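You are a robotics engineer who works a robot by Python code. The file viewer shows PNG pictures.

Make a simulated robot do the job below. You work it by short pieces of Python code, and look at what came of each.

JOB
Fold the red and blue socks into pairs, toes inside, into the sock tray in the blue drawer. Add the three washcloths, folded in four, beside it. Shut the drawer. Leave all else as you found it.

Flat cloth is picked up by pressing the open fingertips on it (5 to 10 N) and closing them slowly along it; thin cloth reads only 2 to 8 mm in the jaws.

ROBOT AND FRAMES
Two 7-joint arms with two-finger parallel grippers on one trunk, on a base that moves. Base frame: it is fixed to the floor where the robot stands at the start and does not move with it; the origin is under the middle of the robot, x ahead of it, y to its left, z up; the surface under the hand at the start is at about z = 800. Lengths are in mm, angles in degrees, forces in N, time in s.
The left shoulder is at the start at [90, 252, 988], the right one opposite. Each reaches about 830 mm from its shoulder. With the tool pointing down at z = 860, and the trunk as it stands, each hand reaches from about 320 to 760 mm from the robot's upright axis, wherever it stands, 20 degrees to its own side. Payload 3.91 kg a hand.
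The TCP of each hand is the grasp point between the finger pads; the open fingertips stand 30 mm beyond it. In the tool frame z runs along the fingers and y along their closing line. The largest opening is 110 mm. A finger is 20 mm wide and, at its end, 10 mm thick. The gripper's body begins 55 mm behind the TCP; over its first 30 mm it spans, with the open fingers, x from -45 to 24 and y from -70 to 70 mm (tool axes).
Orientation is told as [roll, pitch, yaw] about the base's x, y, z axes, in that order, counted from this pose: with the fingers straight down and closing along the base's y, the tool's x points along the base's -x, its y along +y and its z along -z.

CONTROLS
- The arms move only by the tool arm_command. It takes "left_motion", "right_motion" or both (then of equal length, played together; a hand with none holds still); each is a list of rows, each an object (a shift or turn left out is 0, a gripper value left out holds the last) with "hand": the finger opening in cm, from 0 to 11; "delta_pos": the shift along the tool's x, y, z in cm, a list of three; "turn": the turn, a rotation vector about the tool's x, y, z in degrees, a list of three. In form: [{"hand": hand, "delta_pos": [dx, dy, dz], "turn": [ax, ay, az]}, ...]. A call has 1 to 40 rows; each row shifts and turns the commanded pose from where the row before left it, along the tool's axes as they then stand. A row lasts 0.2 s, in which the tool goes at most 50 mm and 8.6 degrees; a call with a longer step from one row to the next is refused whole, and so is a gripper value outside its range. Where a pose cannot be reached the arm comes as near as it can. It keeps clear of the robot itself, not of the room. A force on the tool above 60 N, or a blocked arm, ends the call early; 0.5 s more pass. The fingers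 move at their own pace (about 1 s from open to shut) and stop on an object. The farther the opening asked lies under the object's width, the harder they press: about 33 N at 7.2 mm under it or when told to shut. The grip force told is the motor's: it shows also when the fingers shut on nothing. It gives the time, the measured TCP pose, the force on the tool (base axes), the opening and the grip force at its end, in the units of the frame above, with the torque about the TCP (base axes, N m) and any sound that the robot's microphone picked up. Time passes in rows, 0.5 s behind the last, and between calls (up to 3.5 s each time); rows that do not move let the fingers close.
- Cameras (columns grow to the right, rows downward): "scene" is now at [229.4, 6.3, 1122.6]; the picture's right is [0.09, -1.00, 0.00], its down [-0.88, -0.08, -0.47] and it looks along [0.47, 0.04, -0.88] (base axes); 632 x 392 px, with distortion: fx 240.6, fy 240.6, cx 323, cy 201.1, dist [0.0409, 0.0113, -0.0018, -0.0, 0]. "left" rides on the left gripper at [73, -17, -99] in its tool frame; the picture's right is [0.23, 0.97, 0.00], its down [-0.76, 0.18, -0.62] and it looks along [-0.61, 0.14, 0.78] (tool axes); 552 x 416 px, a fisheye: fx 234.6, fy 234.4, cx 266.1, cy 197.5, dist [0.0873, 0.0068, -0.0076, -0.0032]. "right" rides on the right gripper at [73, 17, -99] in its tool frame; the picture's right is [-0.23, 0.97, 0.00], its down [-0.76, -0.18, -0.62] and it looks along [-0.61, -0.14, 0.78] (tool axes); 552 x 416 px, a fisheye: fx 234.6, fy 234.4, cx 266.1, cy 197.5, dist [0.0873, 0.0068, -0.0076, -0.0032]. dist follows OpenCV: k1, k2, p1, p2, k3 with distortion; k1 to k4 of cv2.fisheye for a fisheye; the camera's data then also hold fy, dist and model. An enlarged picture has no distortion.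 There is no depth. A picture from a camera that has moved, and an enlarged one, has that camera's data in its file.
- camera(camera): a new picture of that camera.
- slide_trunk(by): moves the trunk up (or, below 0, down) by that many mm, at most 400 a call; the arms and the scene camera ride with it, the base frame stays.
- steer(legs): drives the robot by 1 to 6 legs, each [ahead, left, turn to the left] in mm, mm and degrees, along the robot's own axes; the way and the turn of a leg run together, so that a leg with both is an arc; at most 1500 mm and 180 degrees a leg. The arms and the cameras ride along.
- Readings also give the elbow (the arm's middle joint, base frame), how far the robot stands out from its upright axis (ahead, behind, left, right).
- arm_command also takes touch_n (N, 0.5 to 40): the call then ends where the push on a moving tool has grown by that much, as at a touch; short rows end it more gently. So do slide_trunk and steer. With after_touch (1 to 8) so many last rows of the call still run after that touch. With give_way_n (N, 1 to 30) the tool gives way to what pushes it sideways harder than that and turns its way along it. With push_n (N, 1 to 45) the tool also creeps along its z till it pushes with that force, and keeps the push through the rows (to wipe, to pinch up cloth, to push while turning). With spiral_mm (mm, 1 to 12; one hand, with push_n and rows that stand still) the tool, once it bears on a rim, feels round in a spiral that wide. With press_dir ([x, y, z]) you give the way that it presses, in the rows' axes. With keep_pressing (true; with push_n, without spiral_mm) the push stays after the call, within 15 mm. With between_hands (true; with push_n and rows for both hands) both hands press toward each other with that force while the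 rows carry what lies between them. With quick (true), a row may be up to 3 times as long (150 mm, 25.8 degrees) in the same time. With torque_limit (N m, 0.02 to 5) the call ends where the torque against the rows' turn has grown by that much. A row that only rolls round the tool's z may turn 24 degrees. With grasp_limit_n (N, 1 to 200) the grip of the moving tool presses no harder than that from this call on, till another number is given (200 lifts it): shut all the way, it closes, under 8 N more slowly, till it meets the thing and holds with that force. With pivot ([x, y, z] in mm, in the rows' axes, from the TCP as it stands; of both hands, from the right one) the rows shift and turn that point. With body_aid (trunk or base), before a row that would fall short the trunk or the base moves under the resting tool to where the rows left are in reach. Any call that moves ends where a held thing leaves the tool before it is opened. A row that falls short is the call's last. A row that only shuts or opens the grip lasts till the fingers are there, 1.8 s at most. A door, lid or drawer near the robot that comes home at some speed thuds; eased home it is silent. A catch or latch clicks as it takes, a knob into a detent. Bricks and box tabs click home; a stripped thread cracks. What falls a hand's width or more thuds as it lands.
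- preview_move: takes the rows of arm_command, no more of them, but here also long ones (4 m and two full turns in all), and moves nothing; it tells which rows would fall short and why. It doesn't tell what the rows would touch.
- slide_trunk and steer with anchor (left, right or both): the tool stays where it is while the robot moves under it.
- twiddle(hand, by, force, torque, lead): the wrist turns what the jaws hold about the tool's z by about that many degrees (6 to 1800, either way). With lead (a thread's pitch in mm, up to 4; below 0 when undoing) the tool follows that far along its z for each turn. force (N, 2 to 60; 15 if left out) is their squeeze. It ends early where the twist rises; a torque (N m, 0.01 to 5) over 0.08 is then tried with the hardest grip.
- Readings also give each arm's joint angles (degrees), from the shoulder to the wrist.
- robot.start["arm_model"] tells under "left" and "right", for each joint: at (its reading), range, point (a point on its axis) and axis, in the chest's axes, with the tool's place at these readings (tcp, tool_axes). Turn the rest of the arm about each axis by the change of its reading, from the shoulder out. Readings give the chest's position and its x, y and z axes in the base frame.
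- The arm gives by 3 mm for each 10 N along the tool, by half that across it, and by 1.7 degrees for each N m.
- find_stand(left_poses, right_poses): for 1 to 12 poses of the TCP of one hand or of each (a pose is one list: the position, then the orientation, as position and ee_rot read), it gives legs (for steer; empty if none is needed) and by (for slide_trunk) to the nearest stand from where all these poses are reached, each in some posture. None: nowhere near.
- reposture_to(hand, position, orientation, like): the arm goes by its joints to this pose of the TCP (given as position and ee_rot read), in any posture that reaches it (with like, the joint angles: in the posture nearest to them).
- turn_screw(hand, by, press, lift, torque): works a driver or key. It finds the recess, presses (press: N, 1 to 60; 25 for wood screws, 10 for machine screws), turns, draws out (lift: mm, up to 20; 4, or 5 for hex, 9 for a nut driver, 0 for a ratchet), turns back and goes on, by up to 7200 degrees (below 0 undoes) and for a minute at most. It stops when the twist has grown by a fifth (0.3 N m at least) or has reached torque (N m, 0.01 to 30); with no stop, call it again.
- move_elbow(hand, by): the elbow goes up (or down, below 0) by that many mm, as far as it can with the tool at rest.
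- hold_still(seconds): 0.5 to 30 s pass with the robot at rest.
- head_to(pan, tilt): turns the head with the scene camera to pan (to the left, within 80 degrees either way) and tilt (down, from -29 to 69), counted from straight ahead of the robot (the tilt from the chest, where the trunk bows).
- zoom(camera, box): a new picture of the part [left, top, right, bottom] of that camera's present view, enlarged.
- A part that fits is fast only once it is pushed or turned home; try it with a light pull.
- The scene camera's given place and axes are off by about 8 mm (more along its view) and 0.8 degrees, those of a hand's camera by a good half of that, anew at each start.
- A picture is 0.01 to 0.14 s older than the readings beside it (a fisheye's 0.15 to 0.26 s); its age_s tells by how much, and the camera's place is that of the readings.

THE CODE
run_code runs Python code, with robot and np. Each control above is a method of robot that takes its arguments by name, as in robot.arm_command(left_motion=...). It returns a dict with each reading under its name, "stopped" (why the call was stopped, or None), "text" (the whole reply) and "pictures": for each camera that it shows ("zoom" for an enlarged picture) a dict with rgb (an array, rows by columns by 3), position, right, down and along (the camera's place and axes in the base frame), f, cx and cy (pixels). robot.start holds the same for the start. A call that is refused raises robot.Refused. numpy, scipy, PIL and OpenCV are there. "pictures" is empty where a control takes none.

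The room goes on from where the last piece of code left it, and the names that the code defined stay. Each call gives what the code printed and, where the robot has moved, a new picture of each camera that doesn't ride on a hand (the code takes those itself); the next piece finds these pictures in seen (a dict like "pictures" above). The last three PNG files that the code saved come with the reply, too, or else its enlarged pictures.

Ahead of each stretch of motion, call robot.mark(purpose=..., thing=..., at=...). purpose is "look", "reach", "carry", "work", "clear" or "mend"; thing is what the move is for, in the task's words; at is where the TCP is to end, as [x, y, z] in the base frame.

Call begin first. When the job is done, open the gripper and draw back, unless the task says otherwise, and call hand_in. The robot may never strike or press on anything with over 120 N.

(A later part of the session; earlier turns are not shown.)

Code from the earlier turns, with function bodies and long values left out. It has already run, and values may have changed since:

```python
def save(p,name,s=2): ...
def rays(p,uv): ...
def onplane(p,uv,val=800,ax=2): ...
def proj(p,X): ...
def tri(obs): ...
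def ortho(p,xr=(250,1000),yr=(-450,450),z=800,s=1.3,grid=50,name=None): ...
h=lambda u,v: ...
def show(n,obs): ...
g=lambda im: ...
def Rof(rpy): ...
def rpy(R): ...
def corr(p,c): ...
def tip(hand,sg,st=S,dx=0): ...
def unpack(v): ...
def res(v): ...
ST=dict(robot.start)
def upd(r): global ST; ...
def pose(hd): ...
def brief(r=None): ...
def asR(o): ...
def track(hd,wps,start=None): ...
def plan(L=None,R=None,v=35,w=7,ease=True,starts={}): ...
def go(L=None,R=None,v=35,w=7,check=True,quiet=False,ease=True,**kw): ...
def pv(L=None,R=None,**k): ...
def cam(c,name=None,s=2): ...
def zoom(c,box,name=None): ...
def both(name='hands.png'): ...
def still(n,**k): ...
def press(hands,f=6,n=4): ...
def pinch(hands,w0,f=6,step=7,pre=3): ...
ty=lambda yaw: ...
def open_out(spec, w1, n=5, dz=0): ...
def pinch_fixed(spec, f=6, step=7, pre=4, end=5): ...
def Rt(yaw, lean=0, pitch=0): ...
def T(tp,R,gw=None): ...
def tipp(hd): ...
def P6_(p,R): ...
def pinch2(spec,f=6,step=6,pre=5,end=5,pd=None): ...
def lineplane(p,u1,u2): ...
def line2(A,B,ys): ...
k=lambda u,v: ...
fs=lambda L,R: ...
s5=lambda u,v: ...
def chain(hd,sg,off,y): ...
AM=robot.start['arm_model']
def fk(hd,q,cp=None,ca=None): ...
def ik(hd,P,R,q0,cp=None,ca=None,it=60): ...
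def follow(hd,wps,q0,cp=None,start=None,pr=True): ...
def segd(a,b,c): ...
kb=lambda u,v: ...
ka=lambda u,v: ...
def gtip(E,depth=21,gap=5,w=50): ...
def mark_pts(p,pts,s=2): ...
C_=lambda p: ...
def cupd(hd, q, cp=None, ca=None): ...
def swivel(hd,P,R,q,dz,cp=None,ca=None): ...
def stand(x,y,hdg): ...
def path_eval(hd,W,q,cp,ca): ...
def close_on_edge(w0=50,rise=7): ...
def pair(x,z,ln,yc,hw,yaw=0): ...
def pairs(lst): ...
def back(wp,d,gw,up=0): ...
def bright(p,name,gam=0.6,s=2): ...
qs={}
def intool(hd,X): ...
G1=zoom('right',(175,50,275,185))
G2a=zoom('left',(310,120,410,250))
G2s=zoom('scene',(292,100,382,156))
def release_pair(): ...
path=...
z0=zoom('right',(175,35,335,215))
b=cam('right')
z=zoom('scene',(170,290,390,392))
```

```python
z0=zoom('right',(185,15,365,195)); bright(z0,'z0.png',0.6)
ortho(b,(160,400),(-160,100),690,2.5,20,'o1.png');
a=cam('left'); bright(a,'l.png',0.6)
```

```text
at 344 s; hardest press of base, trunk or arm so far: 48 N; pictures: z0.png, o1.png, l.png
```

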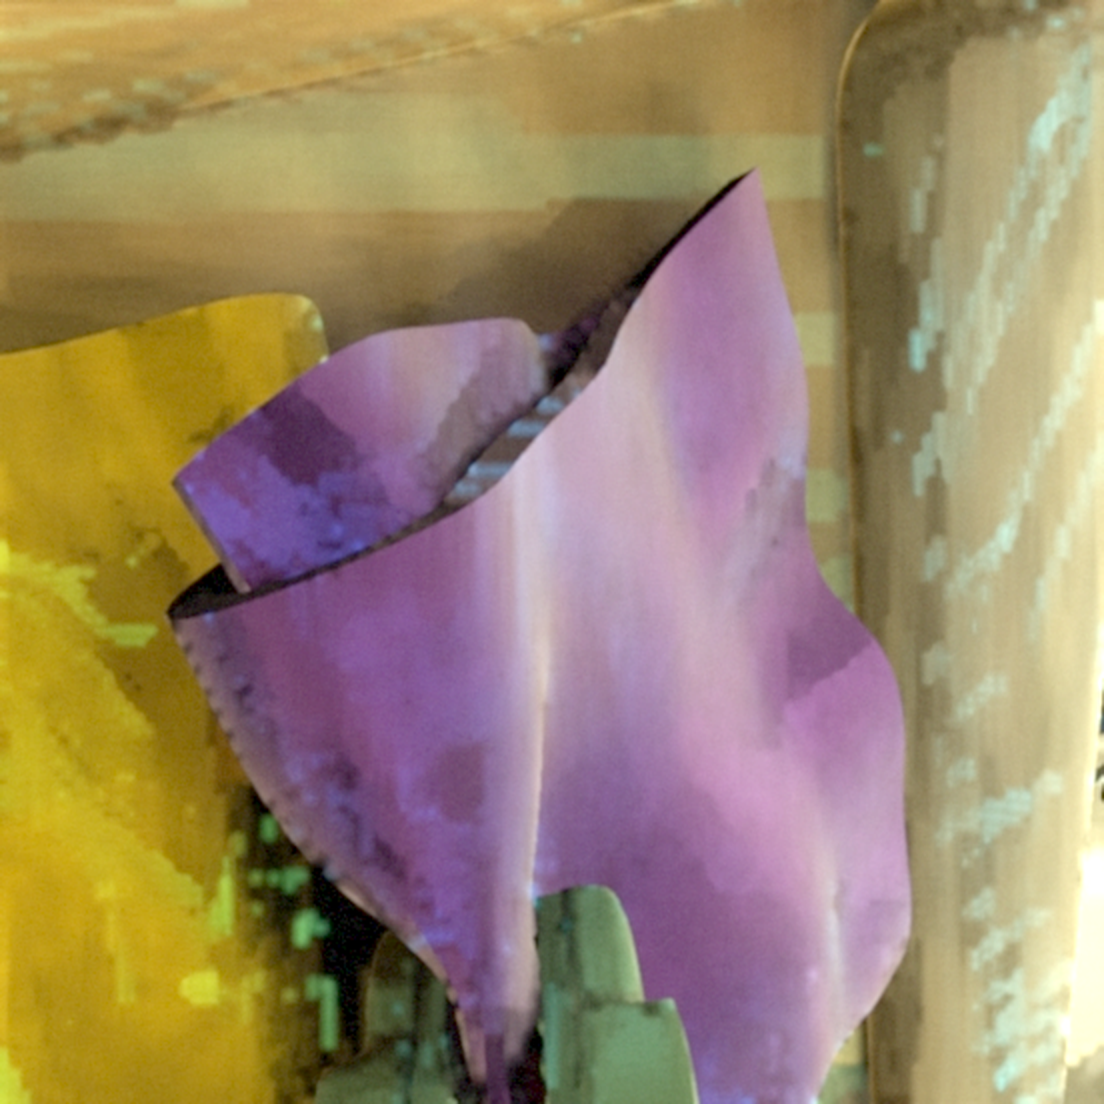

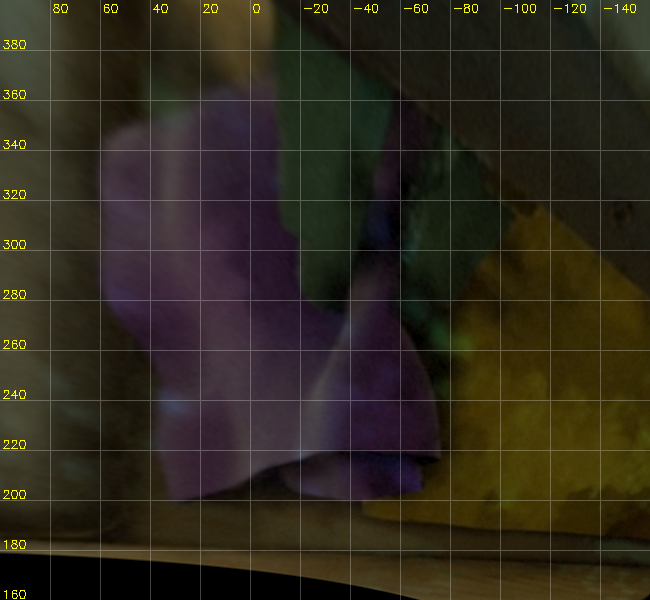

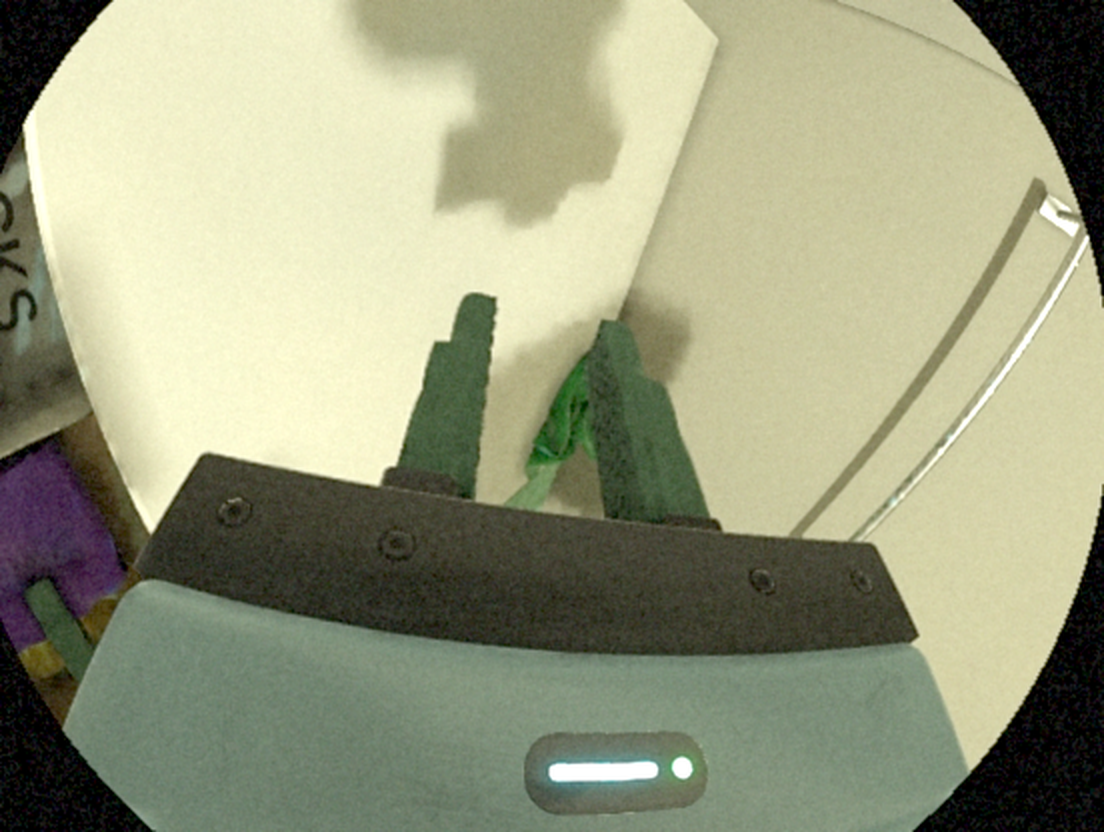

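```python
robot.mark(purpose='clear',thing='purple washcloth',at=[267,-150,830])
p,Rm=pose('right'); up=Rm.T@np.array([0,0,1.]); lf=Rm.T@np.array([0,-1.,0])
rows=[{'hand':2.0,'delta_pos':(0.2*up+0.2*lf).tolist()},{'hand':2.6,'delta_pos':(0.25*up+0.2*lf).tolist()},{'hand':2.6},
      {'delta_pos':(0.8*lf+0.3*up).tolist()},{'delta_pos':(1.2*lf+0.6*up).tolist()},{'delta_pos':(1.3*lf+1.3*up).tolist()},{'delta_pos':(1.3*lf+2.2*up).tolist()},{'delta_pos':(1.0*lf+2.8*up).tolist()},{'delta_pos':(0.6*lf+2.5*up).tolist()}]
upd(robot.arm_command(right_motion=rows)); brief()
b=cam('right'); bright(b,'r.png'); z=zoom('scene',(190,290,390,392)); bright(z,'z.png'); z0=zoom('right',(170,10,370,210)); bright(z0,'z0.png',0.6)
```

```text
t 346.3 stopped: None base [-114.0, -134.2, -0.2] chest [-38.2, -132.7, 1000.8]
  left [446.2, 170.4, 947.7] [54.7, -0.2, -90.0] F [-0.5, -0.5, -0.2] w 30.6 gf 0.0 elb [119.2, 421.9, 1006.8] q [132, 70, -83, 130, 51, -72, -24]
  right [267.2, -143.7, 834.9] [41.9, -0.1, -2.1] F [0.4, 0.2, -0.5] w 26.2 gf 0.1 elb [245.8, -576.3, 933.0] q [114, 40, -79, 134, 81, -57, 95]
  >> right joints allow a turn about the tool's z of: [80.0, -270.0]
  >> hardest press of base, trunk or arm so far: 48 N
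  >> stops so far: 1
at 346 s; hardest press of base, trunk or arm so far: 48 N; pictures: scene, r.png, z.png, z0.png
```

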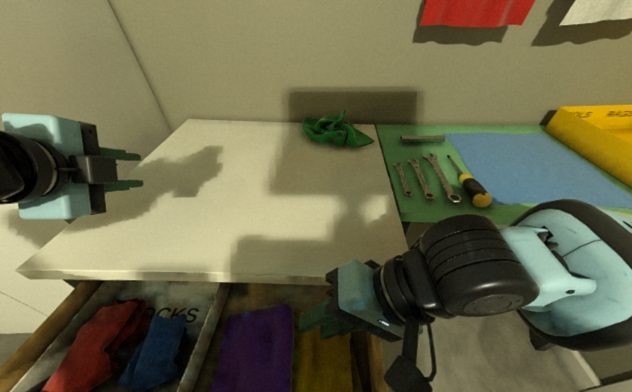

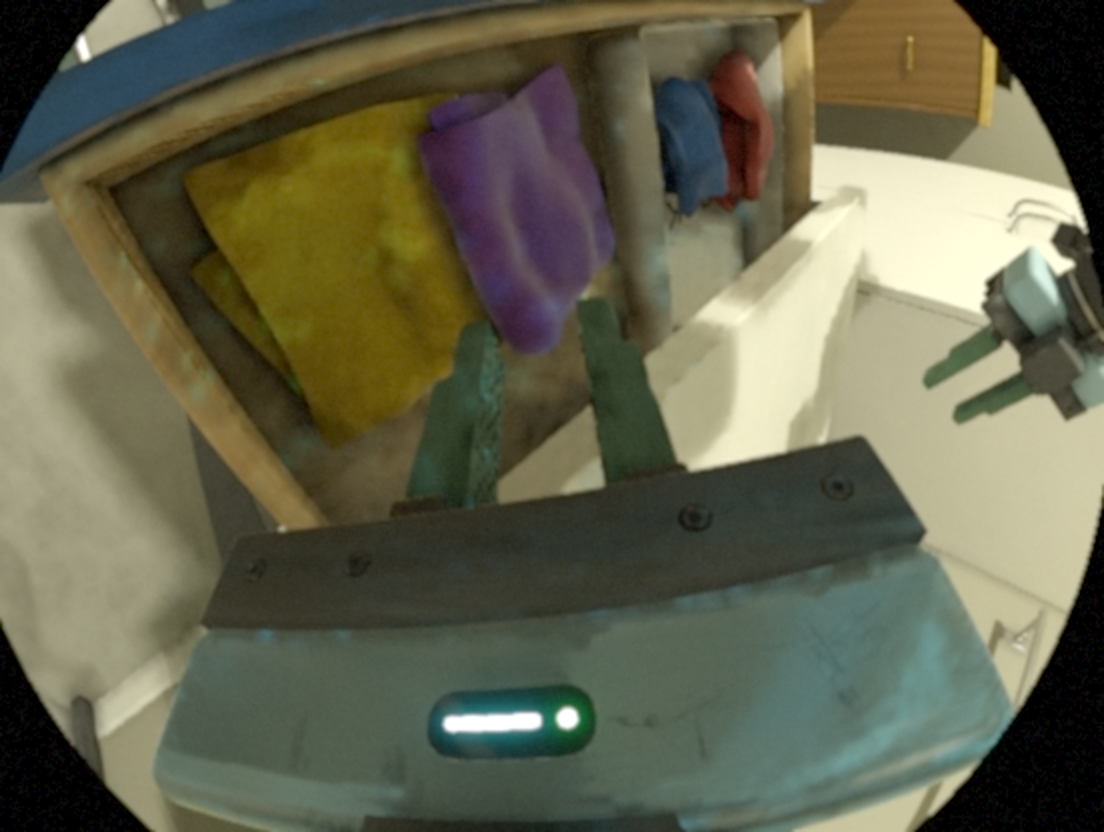

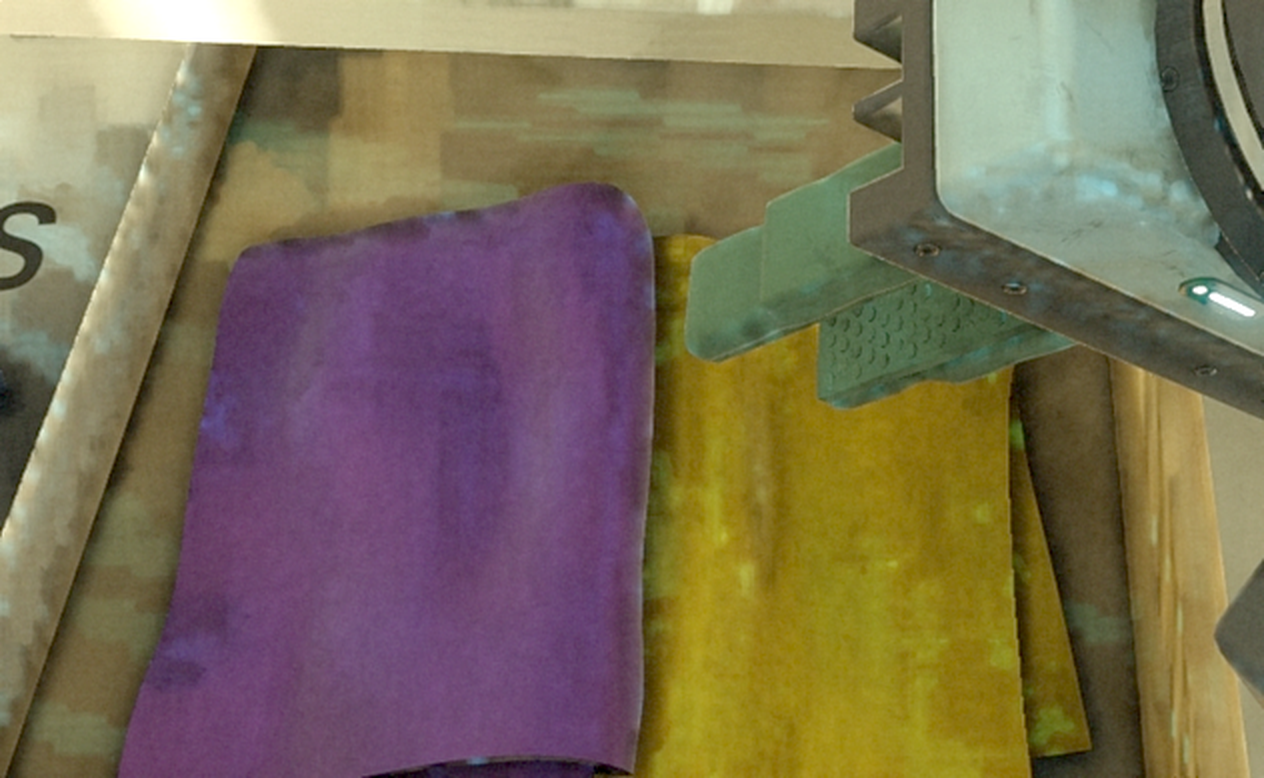

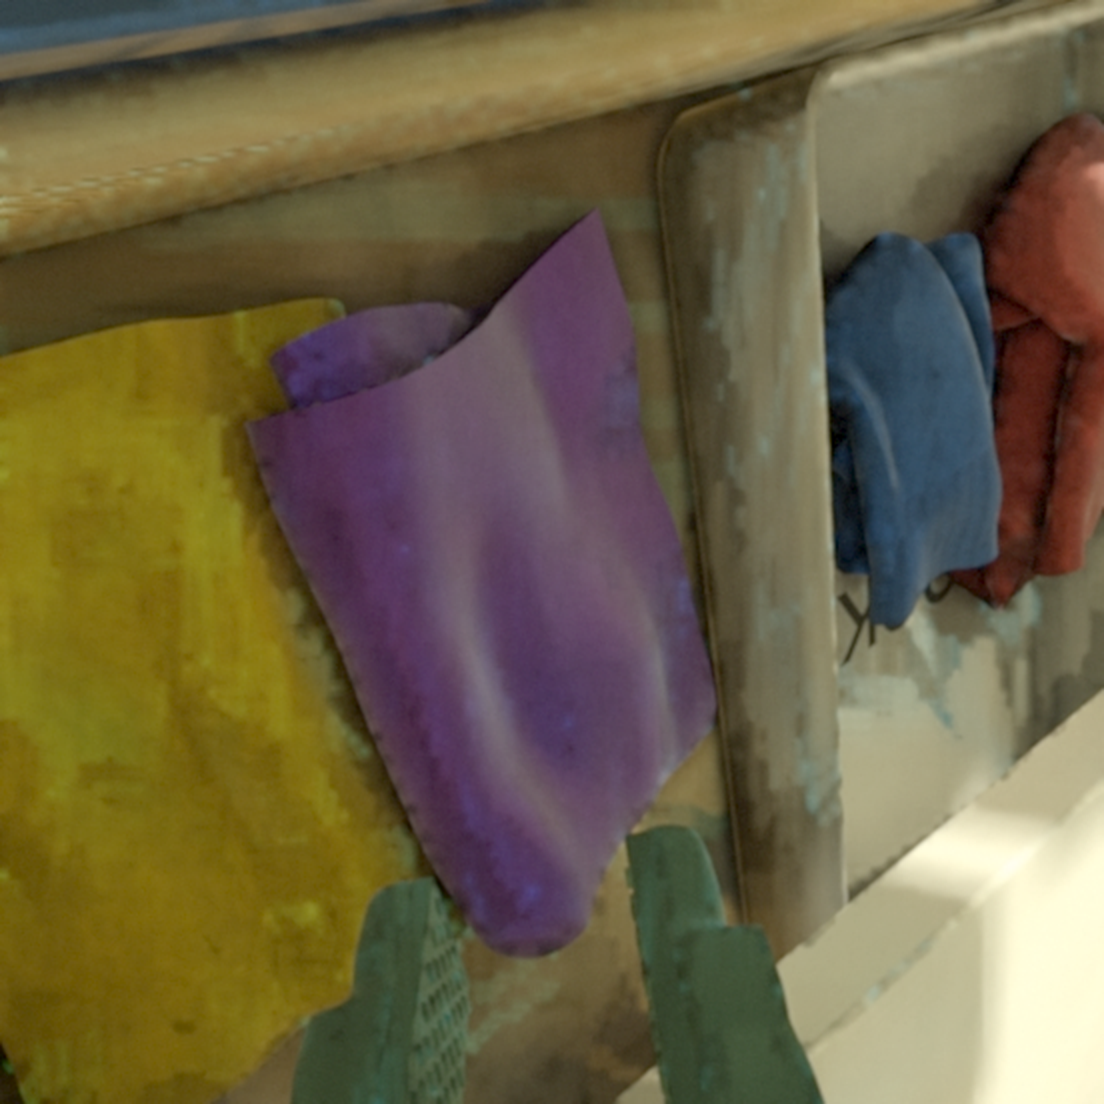

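```python
print('fold near',tri([(z,h(634,773)),(z0,h(247,426))]))
print('fold far',tri([(z,h(615,186)),(z0,h(525,955))]))
print('free far',tri([(z,h(243,248)),(z0,h(716,715))]))
print('free near',onplane(z0,[h(597,210)],686), 'inner',onplane(z0,[h(272,358),h(450,304)],705))
print('yellow corner',tri([(z,h(1089,749)),(b,h(193,270))]))
a=cam('left'); z1=zoom('left',(0,190,110,350)); bright(z1,'z1.png',0.6)
ortho(b,(160,400),(-230,100),695,2.5,20,'o1.png');
```

```text
fold near (array([207.3, -92.8, 718. ]), [4.02978342448664, 4.7557062038860805])
fold far (array([339. , -75.8, 726.4]), [1.4244593155793535, 1.4402622936339957])
free far (array([331. ,  36.9, 699.6]), [1.4129570771976396, 1.163394401041427])
free near [[198.3  36.9 686. ]] inner [[201.4 -75.3 705. ]
 [203.8 -29.7 705. ]]
yellow corner (array([ 217. , -201.8,  685.8]), [3.706631866509799, 1.6537176688614825])
at 346 s; hardest press of base, trunk or arm so far: 48 N; pictures: z1.png, o1.png
```

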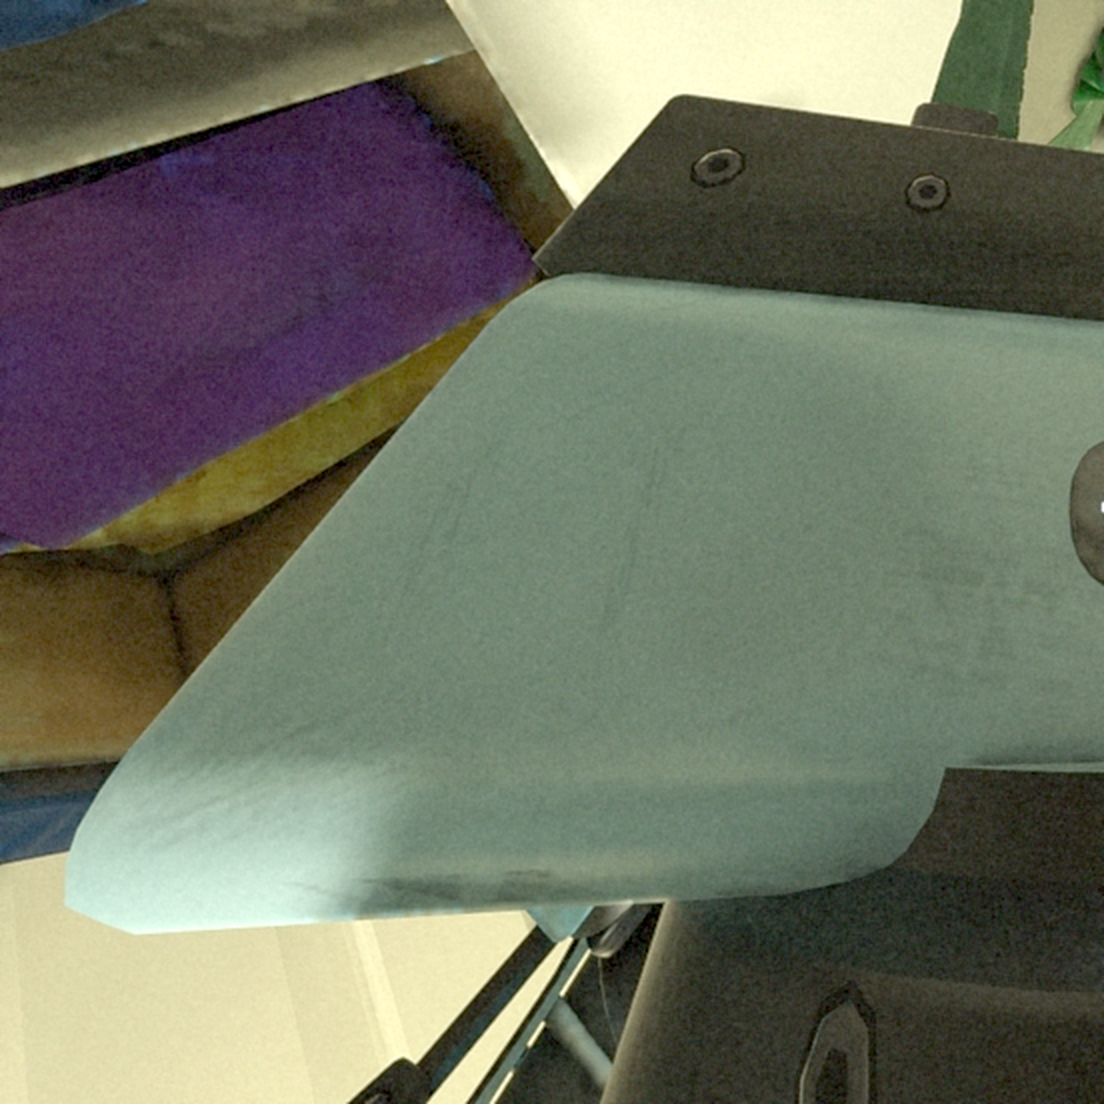

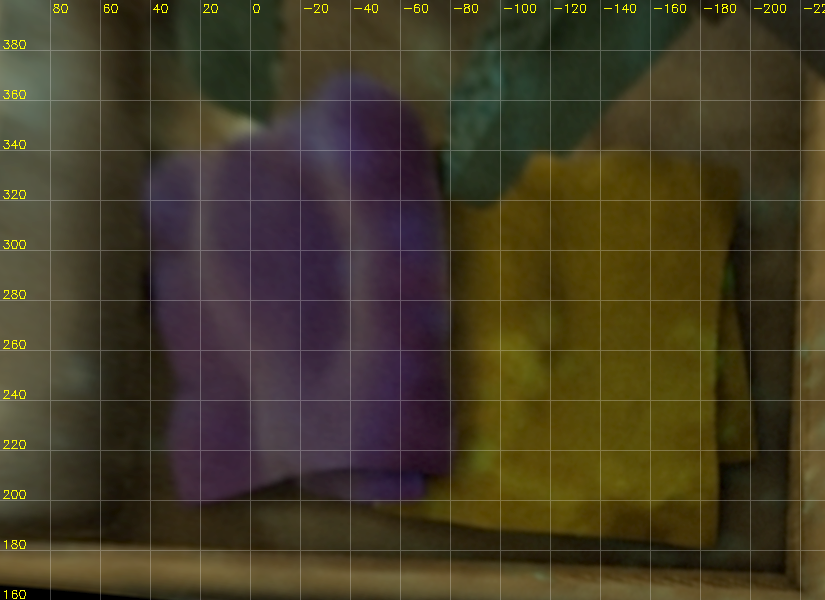

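```python
np.set_printoptions(precision=1,suppress=True)
A,e=tri([(G1,h(346,782)),(G2s,h(745,134)),(G2a,h(742,845))]); print('A',A,np.round(e,1))
B,e=tri([(G1,h(562,117)),(G2s,h(1156,556))]); print('B',B,np.round(e,1),onplane(G1,[h(557,120)],805),onplane(G2s,[h(1156,552)],805))
def curve(pts,n=200):
    pts=np.array(pts,float); s=np.r_[0,np.cumsum(np.linalg.norm(np.diff(pts,axis=0),axis=1))]
    t=np.linspace(0,s[-1],n); return np.c_[np.interp(t,s,pts[:,0]),np.interp(t,s,pts[:,1])]
def match(p1,uv,p2,pts):
    return min(((tri([(p1,h(*uv)),(p2,h(*q))]),q) for q in curve(pts)),key=lambda t:sum(t[0][1]))
hem1=[(346,782),(400,783),(450,792),(500,813),(545,833),(585,838)]
for uv in[(735,165),(716,205),(690,242),(650,280),(610,322),(588,360)]:
    (X,e),q=match(G2s,uv,G1,hem1); print('AB',uv,X,np.round(e,1),q.round())
hemD=[(755,800),(742,720),(738,640),(740,580),(750,530)]
for uv in[(700,148),(690,162),(660,175),(620,192),(570,197),(510,196)]:
    (X,e),q=match(G2s,uv,G2a,hemD); print('AD',uv,X,np.round(e,1),q.round())
print('BC',onplane(G1,[h(600,170),h(650,240),h(700,320),h(750,420),h(780,520)],805))
print('BA',onplane(G2s,[h(1100,512),h(1040,472),h(980,435)],806),onplane(G1,[h(520,185),h(485,265),h(455,360)],806))
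print(robot.start['text'][:1500])
```

```text
A [ 830.3 -202.6  893.3] [4.4 4.3 0.4]
B [ 812.8 -297.2  807.2] [3.7 3. ] [[ 819.8 -296.1  805. ]] [[ 816.2 -298.6  805. ]]
AB (735, 165) [ 821.4 -200.5  888.6] [0.  0.1] [398. 783.]
AB (716, 205) [ 815.5 -196.7  882.6] [0.1 0.1] [445. 791.]
AB (690, 242) [ 808.5 -191.2  877.8] [0.1 0.1] [493. 810.]
AB (650, 280) [ 805.8 -183.2  870.9] [0.1 0.1] [541. 831.]
AB (610, 322) [ 808.9 -175.6  860.4] [0.  0.1] [584. 838.]
AB (588, 360) [ 817.1 -171.3  852. ] [8.4 7.6] [585. 838.]
AD (700, 148) [ 867.3 -196.3  874.8] [2.6 2.5] [742. 720.]
AD (690, 162) [ 861.4 -193.5  874.6] [4.1 3.9] [742. 720.]
AD (660, 175) [ 850.2 -186.7  875.6] [2.5 2.4] [742. 720.]
AD (620, 192) [ 835.8 -178.   877. ] [0.4 0.3] [742. 720.]
AD (570, 197) [ 891.1 -170.1  852.9] [0.  0.1] [744. 561.]
AD (510, 196) [ 885.9 -157.8  852.7] [6.3 6.4] [750. 530.]
BC [[ 811.  -287.1  805. ]
 [ 801.9 -274.7  805. ]
 [ 793.4 -260.4  805. ]
 [ 786.5 -242.1  805. ]
 [ 785.6 -222.8  805. ]]
BA [[ 832.7 -288.5  806. ]
 [ 851.8 -277.6  806. ]
 [ 870.1 -266.1  806. ]] [[ 837.4 -287.   806. ]
 [ 860.  -273.9  806. ]
 [ 886.2 -255.5  806. ]]
t: 0.0
left_position: [529.4, 239.3, 878.2]
left_ee_rot: [-0.4, 0.0, 0.3]
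left_contact_force: [0.0, 0.0, 0.0]
left_moment: [0.0, 0.0, 0.0]
left_grip_width: 110.0
left_finger_force: 0.0
left_joint angles: [133.1, 47.3, -85.1, 102.8, 97.0, -98.2, 56.6]
left_elbow: [336.0, 476.0, 1019.1]
right_position: [472.4, -132.6, 939.3]
right_ee_rot: [0.2, 0.1, -0.2]
right_contact_force: [0.0, 0.0, 0.0]
right_moment: [0.0, 0.0, 0.0]
right_grip_width: 110.0
right_finger_force: 0.1
right_joint angles: [143.6, 34.9, -86.2, 108.1, -72.1, 98.2, -104.8]
right_elbow: [367.1, -418.0, 1074.9]
trunk travel left (down, up): [-246.0, 268.0]
robot x, y, heading: [-2.1, 3.0, 0.1]
stands out: [580.0, 320.0, 540.0, 480.0]
chest position: [74.0, 0.0, 999.5]
chest axes: [[0.8048, 0.0, -0.5935], [0.0, 1.0, 0.0], [0.5935, 0.0, 0.8048]]
head pan, tilt: [5.2, 61.9]
at 346 s; hardest press of base, trunk or arm so far: 48 N; pictures: none, as the robot has not moved
```

```python
def unit(v): v=np.array(v,float); return v/np.linalg.norm(v)
H=np.array([817,-198,884.]); zA=unit([0.78,0.2,-0.59]); uA=unit([0.78,-0.35,0.52]); xA=unit(uA-(uA@zA)*zA); yA=np.cross(zA,xA)
RA=np.c_[xA,yA,zA]; print(RA,rpy(RA))
RB=Rt(31,0,32); print(RB)
d=np.array([12+114,-180+134.2,0])
Lw=[T([570,20,950],Rt(-125,-52),32),T(H-50*zA-d,RA,32)]
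Rw=[T([330,-220,880],Rt(10,-25,10),30),T(np.array([650,-460,920])-d,RB,32)]
pv(Lw,Rw)
J=lambda hd:ST[hd+'_joint angles']
for hd,W in(('left',Lw),('right',Rw)): qs[hd]=follow(hd,W,J(hd))[-1][0]
cp,ca=stand(12,-180,0)
for hd,W in(('left',[T(H+k*zA,RA)[:2] for k in(-50,0,20)]+[T([800,-95,905],Rt(-100,-50))[:2]]),('right',[T(p,RB)[:2] for p in([650,-460,920],[780,-330,870],[828,-275,808])])):
    for q,e in path_eval(hd,W,qs[hd],cp,ca):
        pts=fk(hd,q,cp,ca)[2]; print(hd,q.round(),round(e,1),'elb',pts[3].round(),'wr',pts[5].round())
print(AM['left']['range'])
```

```text
[[ 0.6 -0.1  0.8]
 [-0.4 -0.9  0.2]
 [ 0.7 -0.4 -0.6]] [-36.8  42.5 146.5]
[[-0.7 -0.5  0.5]
 [-0.4  0.9  0.3]
 [-0.5  0.  -0.8]]
21 rows: every row is in reach
   [550.6  33.6 968.5] [133.  47. -82. 100.  78. -53. -67.] err 0.3 elbow [ 225.  343. 1020.]
   [ 628.5 -168.2  931.3] [ 142.   -9. -109.   53.   61.  -72. -128.] err 0.0 elbow [ 293.   38. 1067.]
   [ 327.6 -233.3  906.8] [127.  46. -74. 124. 100. -76.  67.] err 0.3 elbow [ 228. -605. 1001.]
   [ 510.4 -422.4  945.4] [129.  56. -73.  97.  88. -77.  10.] err 0.0 elbow [ 187. -644. 1007.]
left [ 142.   -9. -109.   51.   61.  -71. -129.] 0.0 elb [ 416.  -10. 1065.] wr [ 606. -252. 1044.]
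left [ 135.  -14. -110.   35.   61.  -64. -137.] 0.0 elb [ 414.  -38. 1028.] wr [ 645. -242. 1014.]
left [ 132.  -19. -109.   21.   62.  -60. -144.] 0.0 elb [ 405.  -65. 1006.] wr [ 661. -238. 1002.]
left [132.  20. -90.  72.  58. -59. -38.] 0.3 elb [ 422.  158. 1022.] wr [ 634.  -66. 1047.]
right [129.  56. -73.  96.  88. -77.  10.] 0.0 elb [ 313. -690. 1007.] wr [ 550. -520. 1107.]
right [127.  24. -78.  60.  82. -70.   5.] 0.0 elb [ 417. -541.  999.] wr [ 680. -390. 1057.]
right [124.   5. -77.  30.  82. -62.  -8.] 0.1 elb [ 435. -432.  980.] wr [ 728. -335.  995.]
[[-66.0, 170.0], [-23.0, 147.0], [-147.0, 147.0], [2.0, 144.0], [-164.0, 164.0], [-115.0, 115.0], [-172.0, 172.0]]
at 346 s; hardest press of base, trunk or arm so far: 48 N; pictures: scene
```

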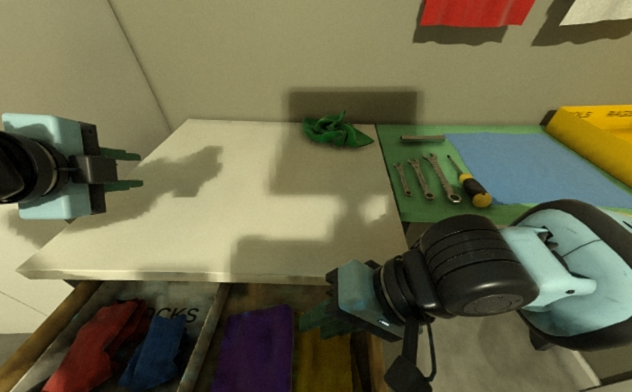

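```python
zA=unit([0.85,0.14,-0.51]); xA=unit(uA-(uA@zA)*zA); yA=np.cross(zA,xA); RA=np.c_[xA,yA,zA]
RB=Rt(31,0,37)
d=np.array([20+114,-205+134.2,0])
Lw=[T([570,30,950],Rt(-125,-55),32),T(H-60*zA-d,RA,32)]
Rw=[T([335,-220,885],Rt(10,-25,12),30),T(np.array([660,-470,915])-d,RB,32)]
for hd,W in(('left',Lw),('right',Rw)): qs[hd]=follow(hd,W,J(hd),pr=False)[-1][0]
cp,ca=stand(20,-205,0)
for hd,W in(('left',[T(H+k*zA,RA)[:2] for k in(-50,0,20)]),('right',[T(p,RB)[:2] for p in([780,-330,870],[828,-275,808])])):
    for q,e in path_eval(hd,W,qs[hd],cp,ca):
        pts=fk(hd,q,cp,ca)[2]; print(hd,q.round(),round(e,1),'elb',pts[3].round(),'wr',pts[5].round())
robot.mark(purpose='reach',thing='green washcloth',at=T(H-60*zA,RA)[0].round().tolist())
r=go(Lw,Rw,v=40,w=8)
if r and not r['stopped']:
    upd(robot.steer(legs=[[float(d[0]),float(d[1]),0]])); brief()
a,b=both()
```

```text
left [ 144.    1. -111.   71.   52.  -69. -117.] 0.3 elb [ 430.   24. 1077.] wr [ 588. -236. 1021.]
left [ 139.   -3. -112.   58.   51.  -62. -123.] 0.2 elb [ 435.    5. 1047.] wr [ 630. -229.  996.]
left [ 136.   -4. -112.   51.   52.  -59. -126.] 0.0 elb [ 436.   -6. 1034.] wr [ 647. -226.  986.]
right [126.  26. -78.  68.  78. -64.  12.] 0.0 elb [ 421. -577.  991.] wr [ 667. -398. 1046.]
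right [122.  10. -79.  44.  78. -57.   3.] 0.0 elb [ 442. -486.  968.] wr [ 715. -343.  984.]
t 350.3 stopped: None base [-114.0, -134.2, -0.2] chest [-38.3, -132.6, 1001.0]
  left [606.1, -139.8, 929.4] [-40.9, 47.9, 139.9] F [-0.8, -0.3, -0.3] w 30.6 gf 0.1 elb [298.9, 98.9, 1082.9] q [145, 2, -110, 74, 52, -71, -116]
  right [509.9, -408.4, 938.4] [0.3, -36.9, 30.7] F [-0.1, 0.7, -0.5] w 33.2 gf 0.1 elb [181.1, -649.0, 997.0] q [126, 57, -72, 101, 85, -71, 13]
  >> left joints allow a turn about the tool's z of: [60.0, -340.0]
  >> right joints allow a turn about the tool's z of: [160.0, -180.0]
  >> hardest press of base, trunk or arm so far: 48 N
  >> stops so far: 1
t 351.9 stopped: None base [20.5, -204.5, -0.2] chest [95.0, -203.3, 1001.0]
  left [739.1, -210.7, 928.8] [-40.7, 47.9, 140.1] F [-0.7, -0.3, -0.4] w 30.6 gf 0.0 elb [431.1, 29.0, 1083.0] q [144, 2, -110, 74, 52, -71, -116]
  right [643.0, -479.1, 937.8] [0.4, -36.9, 30.7] F [-0.1, 0.7, -0.7] w 33.2 gf 0.0 elb [314.0, -719.9, 996.9] q [126, 57, -72, 101, 85, -71, 13]
  >> hardest press of base, trunk or arm so far: 48 N
  >> stops so far: 1
at 352 s; hardest press of base, trunk or arm so far: 48 N; pictures: scene, hands.png
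```

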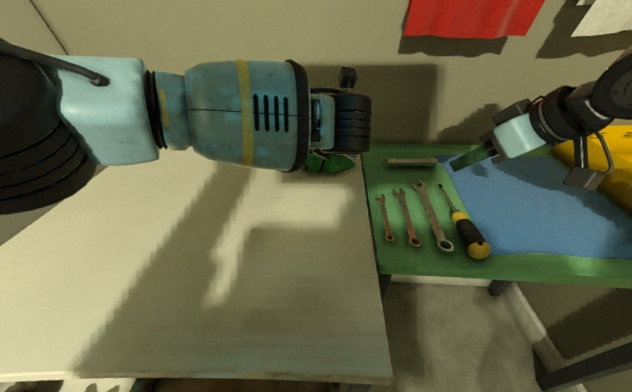

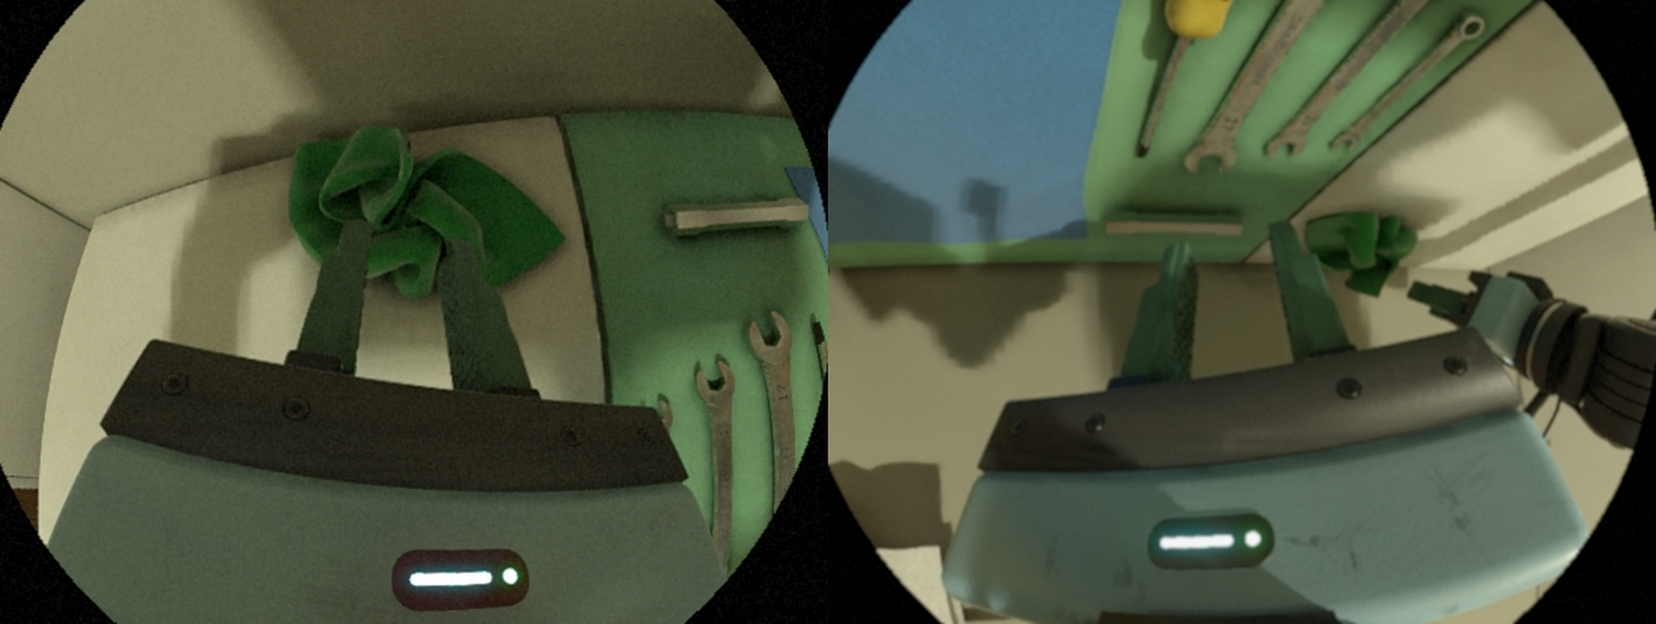

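```python
za=zoom('left',(195,70,315,190)); bright(za,'za.png',0.6); zb=zoom('right',(305,125,425,225)); bright(zb,'zb.png',0.6)
for nm,X in(('A',A),('H',H),('H2',[806,-183,871]),('B',B)): print(nm,(proj(za,np.array(X,float))[0]*2).round(),(proj(zb,np.array(X,float))[0]*2).round())
```

```text
A [680. 379.] [532. 760.]
H [660. 564.] [581. 702.]
H2 [554. 753.] [654. 629.]
B [1619.  835.] [147. 367.]
at 352 s; hardest press of base, trunk or arm so far: 48 N; pictures: za.png, zb.png
```

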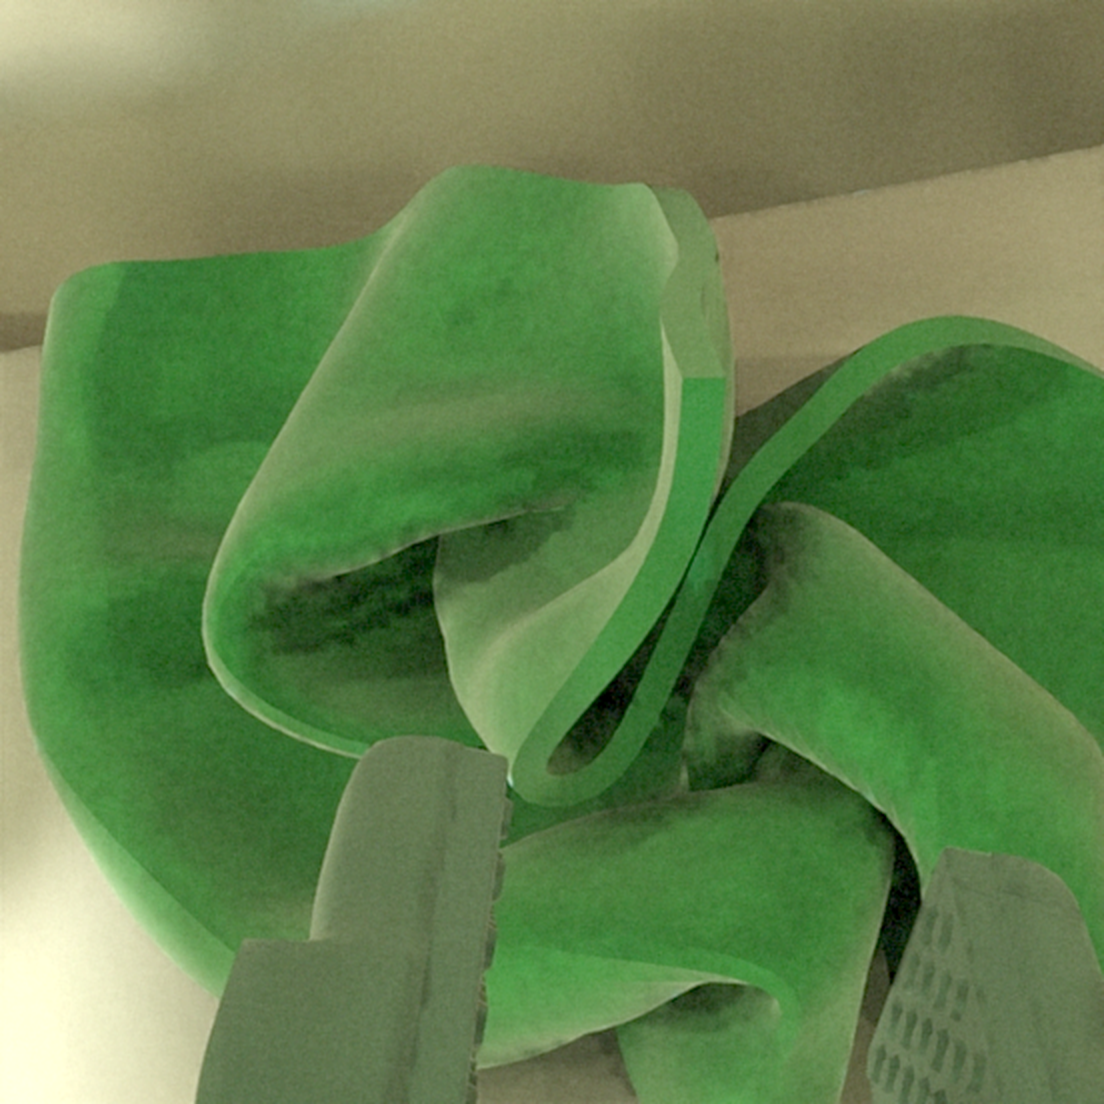

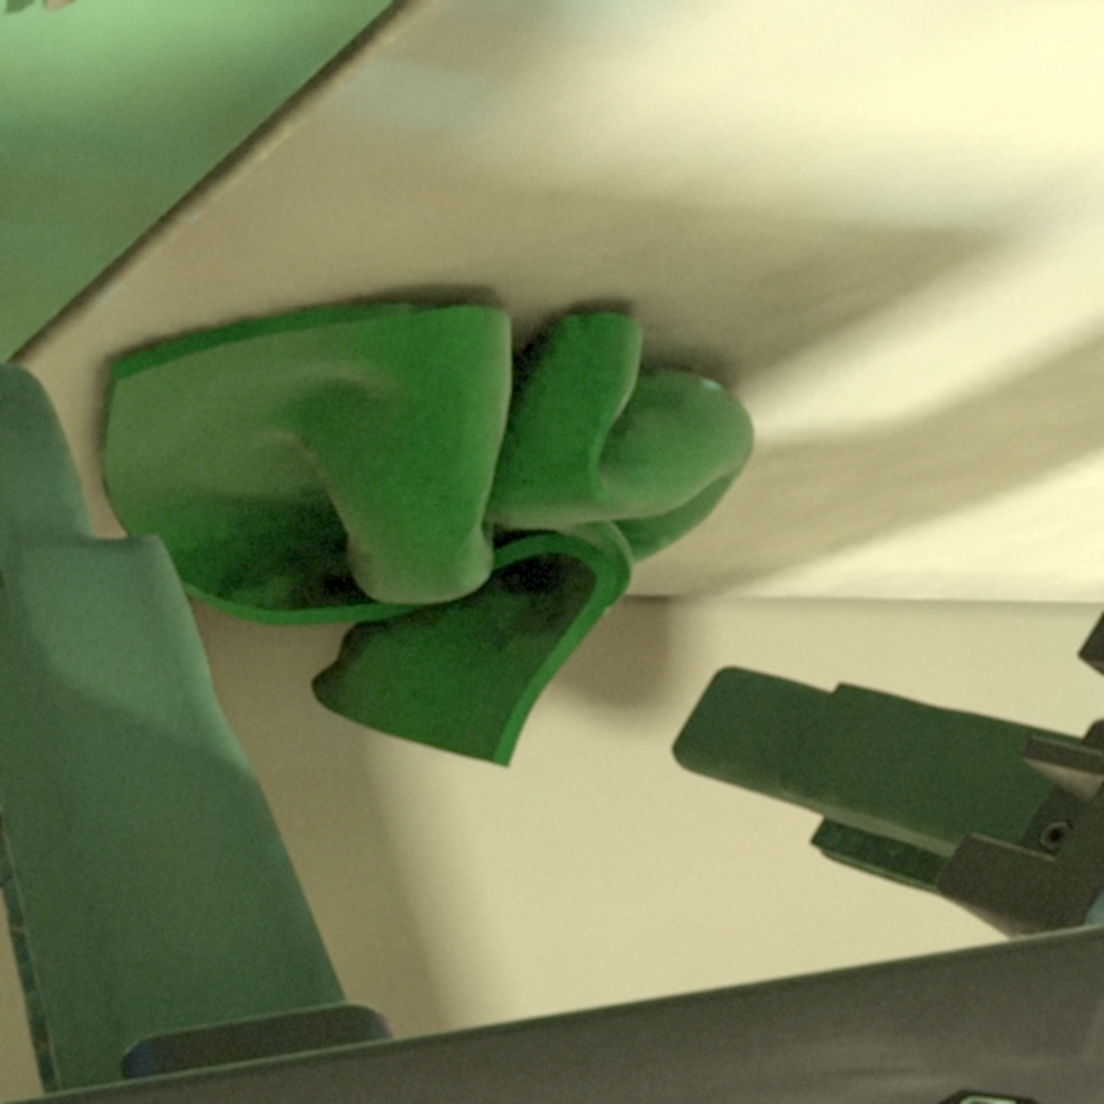

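```python
A2,e=tri([(za,h(702,378)),(zb,h(502,764))]); print('A',A2,np.round(e,1),intool('left',A2))
hemL=[(702,378),(700,450),(685,520),(655,590),(600,660),(545,730),(530,770)]
for uv in[(515,725),(535,685),(565,645),(600,600)]:
    (X,e),q=match(zb,uv,za,hemL); print('AB',X,np.round(e,1),q.round(),intool('left',X))
hemD=[(702,378),(690,310),(700,255),(680,195),(640,185)]
for uv in[(440,750),(380,730),(320,700)]:
    (X,e),q=match(zb,uv,za,hemD); print('AD',X,np.round(e,1),q.round(),intool('left',X))
hem2=[(560,795),(620,760),(670,670),(715,560),(770,470),(850,380),(930,335)]
for uv in[(540,540),(490,560),(440,600),(380,610),(300,617)]:
    (X,e),q=match(zb,uv,za,hem2); print('loop',X,np.round(e,1),q.round(),intool('left',X))
print('B',tri([(a,ka(565,238)),(zb,h(115,375))]))
```

```text
A [ 834.2 -205.1  891.2] [11.4  4.6] [18.6  0.4 70.7]
AB [ 832.5 -202.3  884. ] [0.  0.2] [701. 427.] [11.2  1.4 73.4]
AB [ 827.6 -198.4  876.1] [0.  0.2] [683. 524.] [ 1.1  1.9 73.7]
AB [ 823.2 -190.8  868.1] [0.  0.2] [633. 617.] [-10.4  -0.9  75.1]
AB [ 820.  -179.7  858.4] [0.  0.3] [562. 708.] [-24.   -6.2  78.9]
AD [ 856.5 -202.2  882.5] [0.1 0. ] [698. 250.] [22.3 -0.9 94.5]
AD [ 878.5 -197.4  870. ] [0.8 2.2] [679. 195.] [ 22.3  -2.2 120.2]
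AD [ 898.2 -194.1  853.7] [ 4.3 10. ] [679. 195.] [ 19.   -0.3 145.7]
loop [ 828.1 -183.4  839.7] [0.1 0. ] [638. 727.] [-32.1   4.4  94.7]
loop [ 838.6 -189.2  840.4] [0.2 0.2] [681. 643.] [-23.7   8.  102.5]
loop [ 848.8 -197.3  846.5] [0.  0.2] [732. 532.] [-10.3  11.4 106.9]
loop [ 861.5 -204.3  844.1] [0.  0.2] [789. 449.] [ -2.7  17.2 118. ]
loop [ 875.5 -216.9  840.3] [0.2 0.2] [890. 358.] [  7.2  28.5 130.1]
B (array([ 817.3, -300.3,  805.1]), [1.8733659409287426, 4.833475900913361])
at 352 s; hardest press of base, trunk or arm so far: 48 N; pictures: none, as the robot has not moved
```

```python
p,Rm=pose('left'); tg=p+Rm@np.array([1.5,1,90.5])
robot.mark(purpose='reach',thing='green washcloth',at=tg.round().tolist())
r=go(L=[(p+Rm@np.array([1,1,55]),Rm,28),(tg,Rm,26)],v=[22,12],quiet=True)
upd(robot.arm_command(left_motion=[{'hand':1.6},{'hand':0}]+still(3,hand=0))); brief()
za=zoom('left',(195,70,355,230)); bright(za,'za.png',0.6); zb=zoom('right',(305,125,425,225)); bright(zb,'zb.png',0.6)
```

```text
t 356.0 stopped: None base [20.9, -204.8, -0.2] chest [94.8, -203.3, 1001.0]
  left [815.4, -198.9, 883.6] [-40.7, 48.0, 140.0] F [-0.6, -0.5, -0.2] w 2.9 gf 32.9 elb [439.0, -9.1, 1025.9] q [135, -5, -111, 49, 50, -59, -127]
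  right [643.0, -479.1, 938.3] [0.3, -36.9, 30.7] F [0.0, 0.8, -0.6] w 33.2 gf 0.0 elb [314.0, -719.9, 996.9] q [126, 57, -72, 101, 85, -71, 13]
  >> left_mean force: [-0.53, -0.44, -0.3]
  >> right_mean force: [-0.06, 0.68, -0.56]
  >> left joints allow a turn about the tool's z of: [50.0, -340.0]
  >> hardest press of base, trunk or arm so far: 48 N
  >> stops so far: 1
at 356 s; hardest press of base, trunk or arm so far: 48 N; pictures: scene, za.png, zb.png
```

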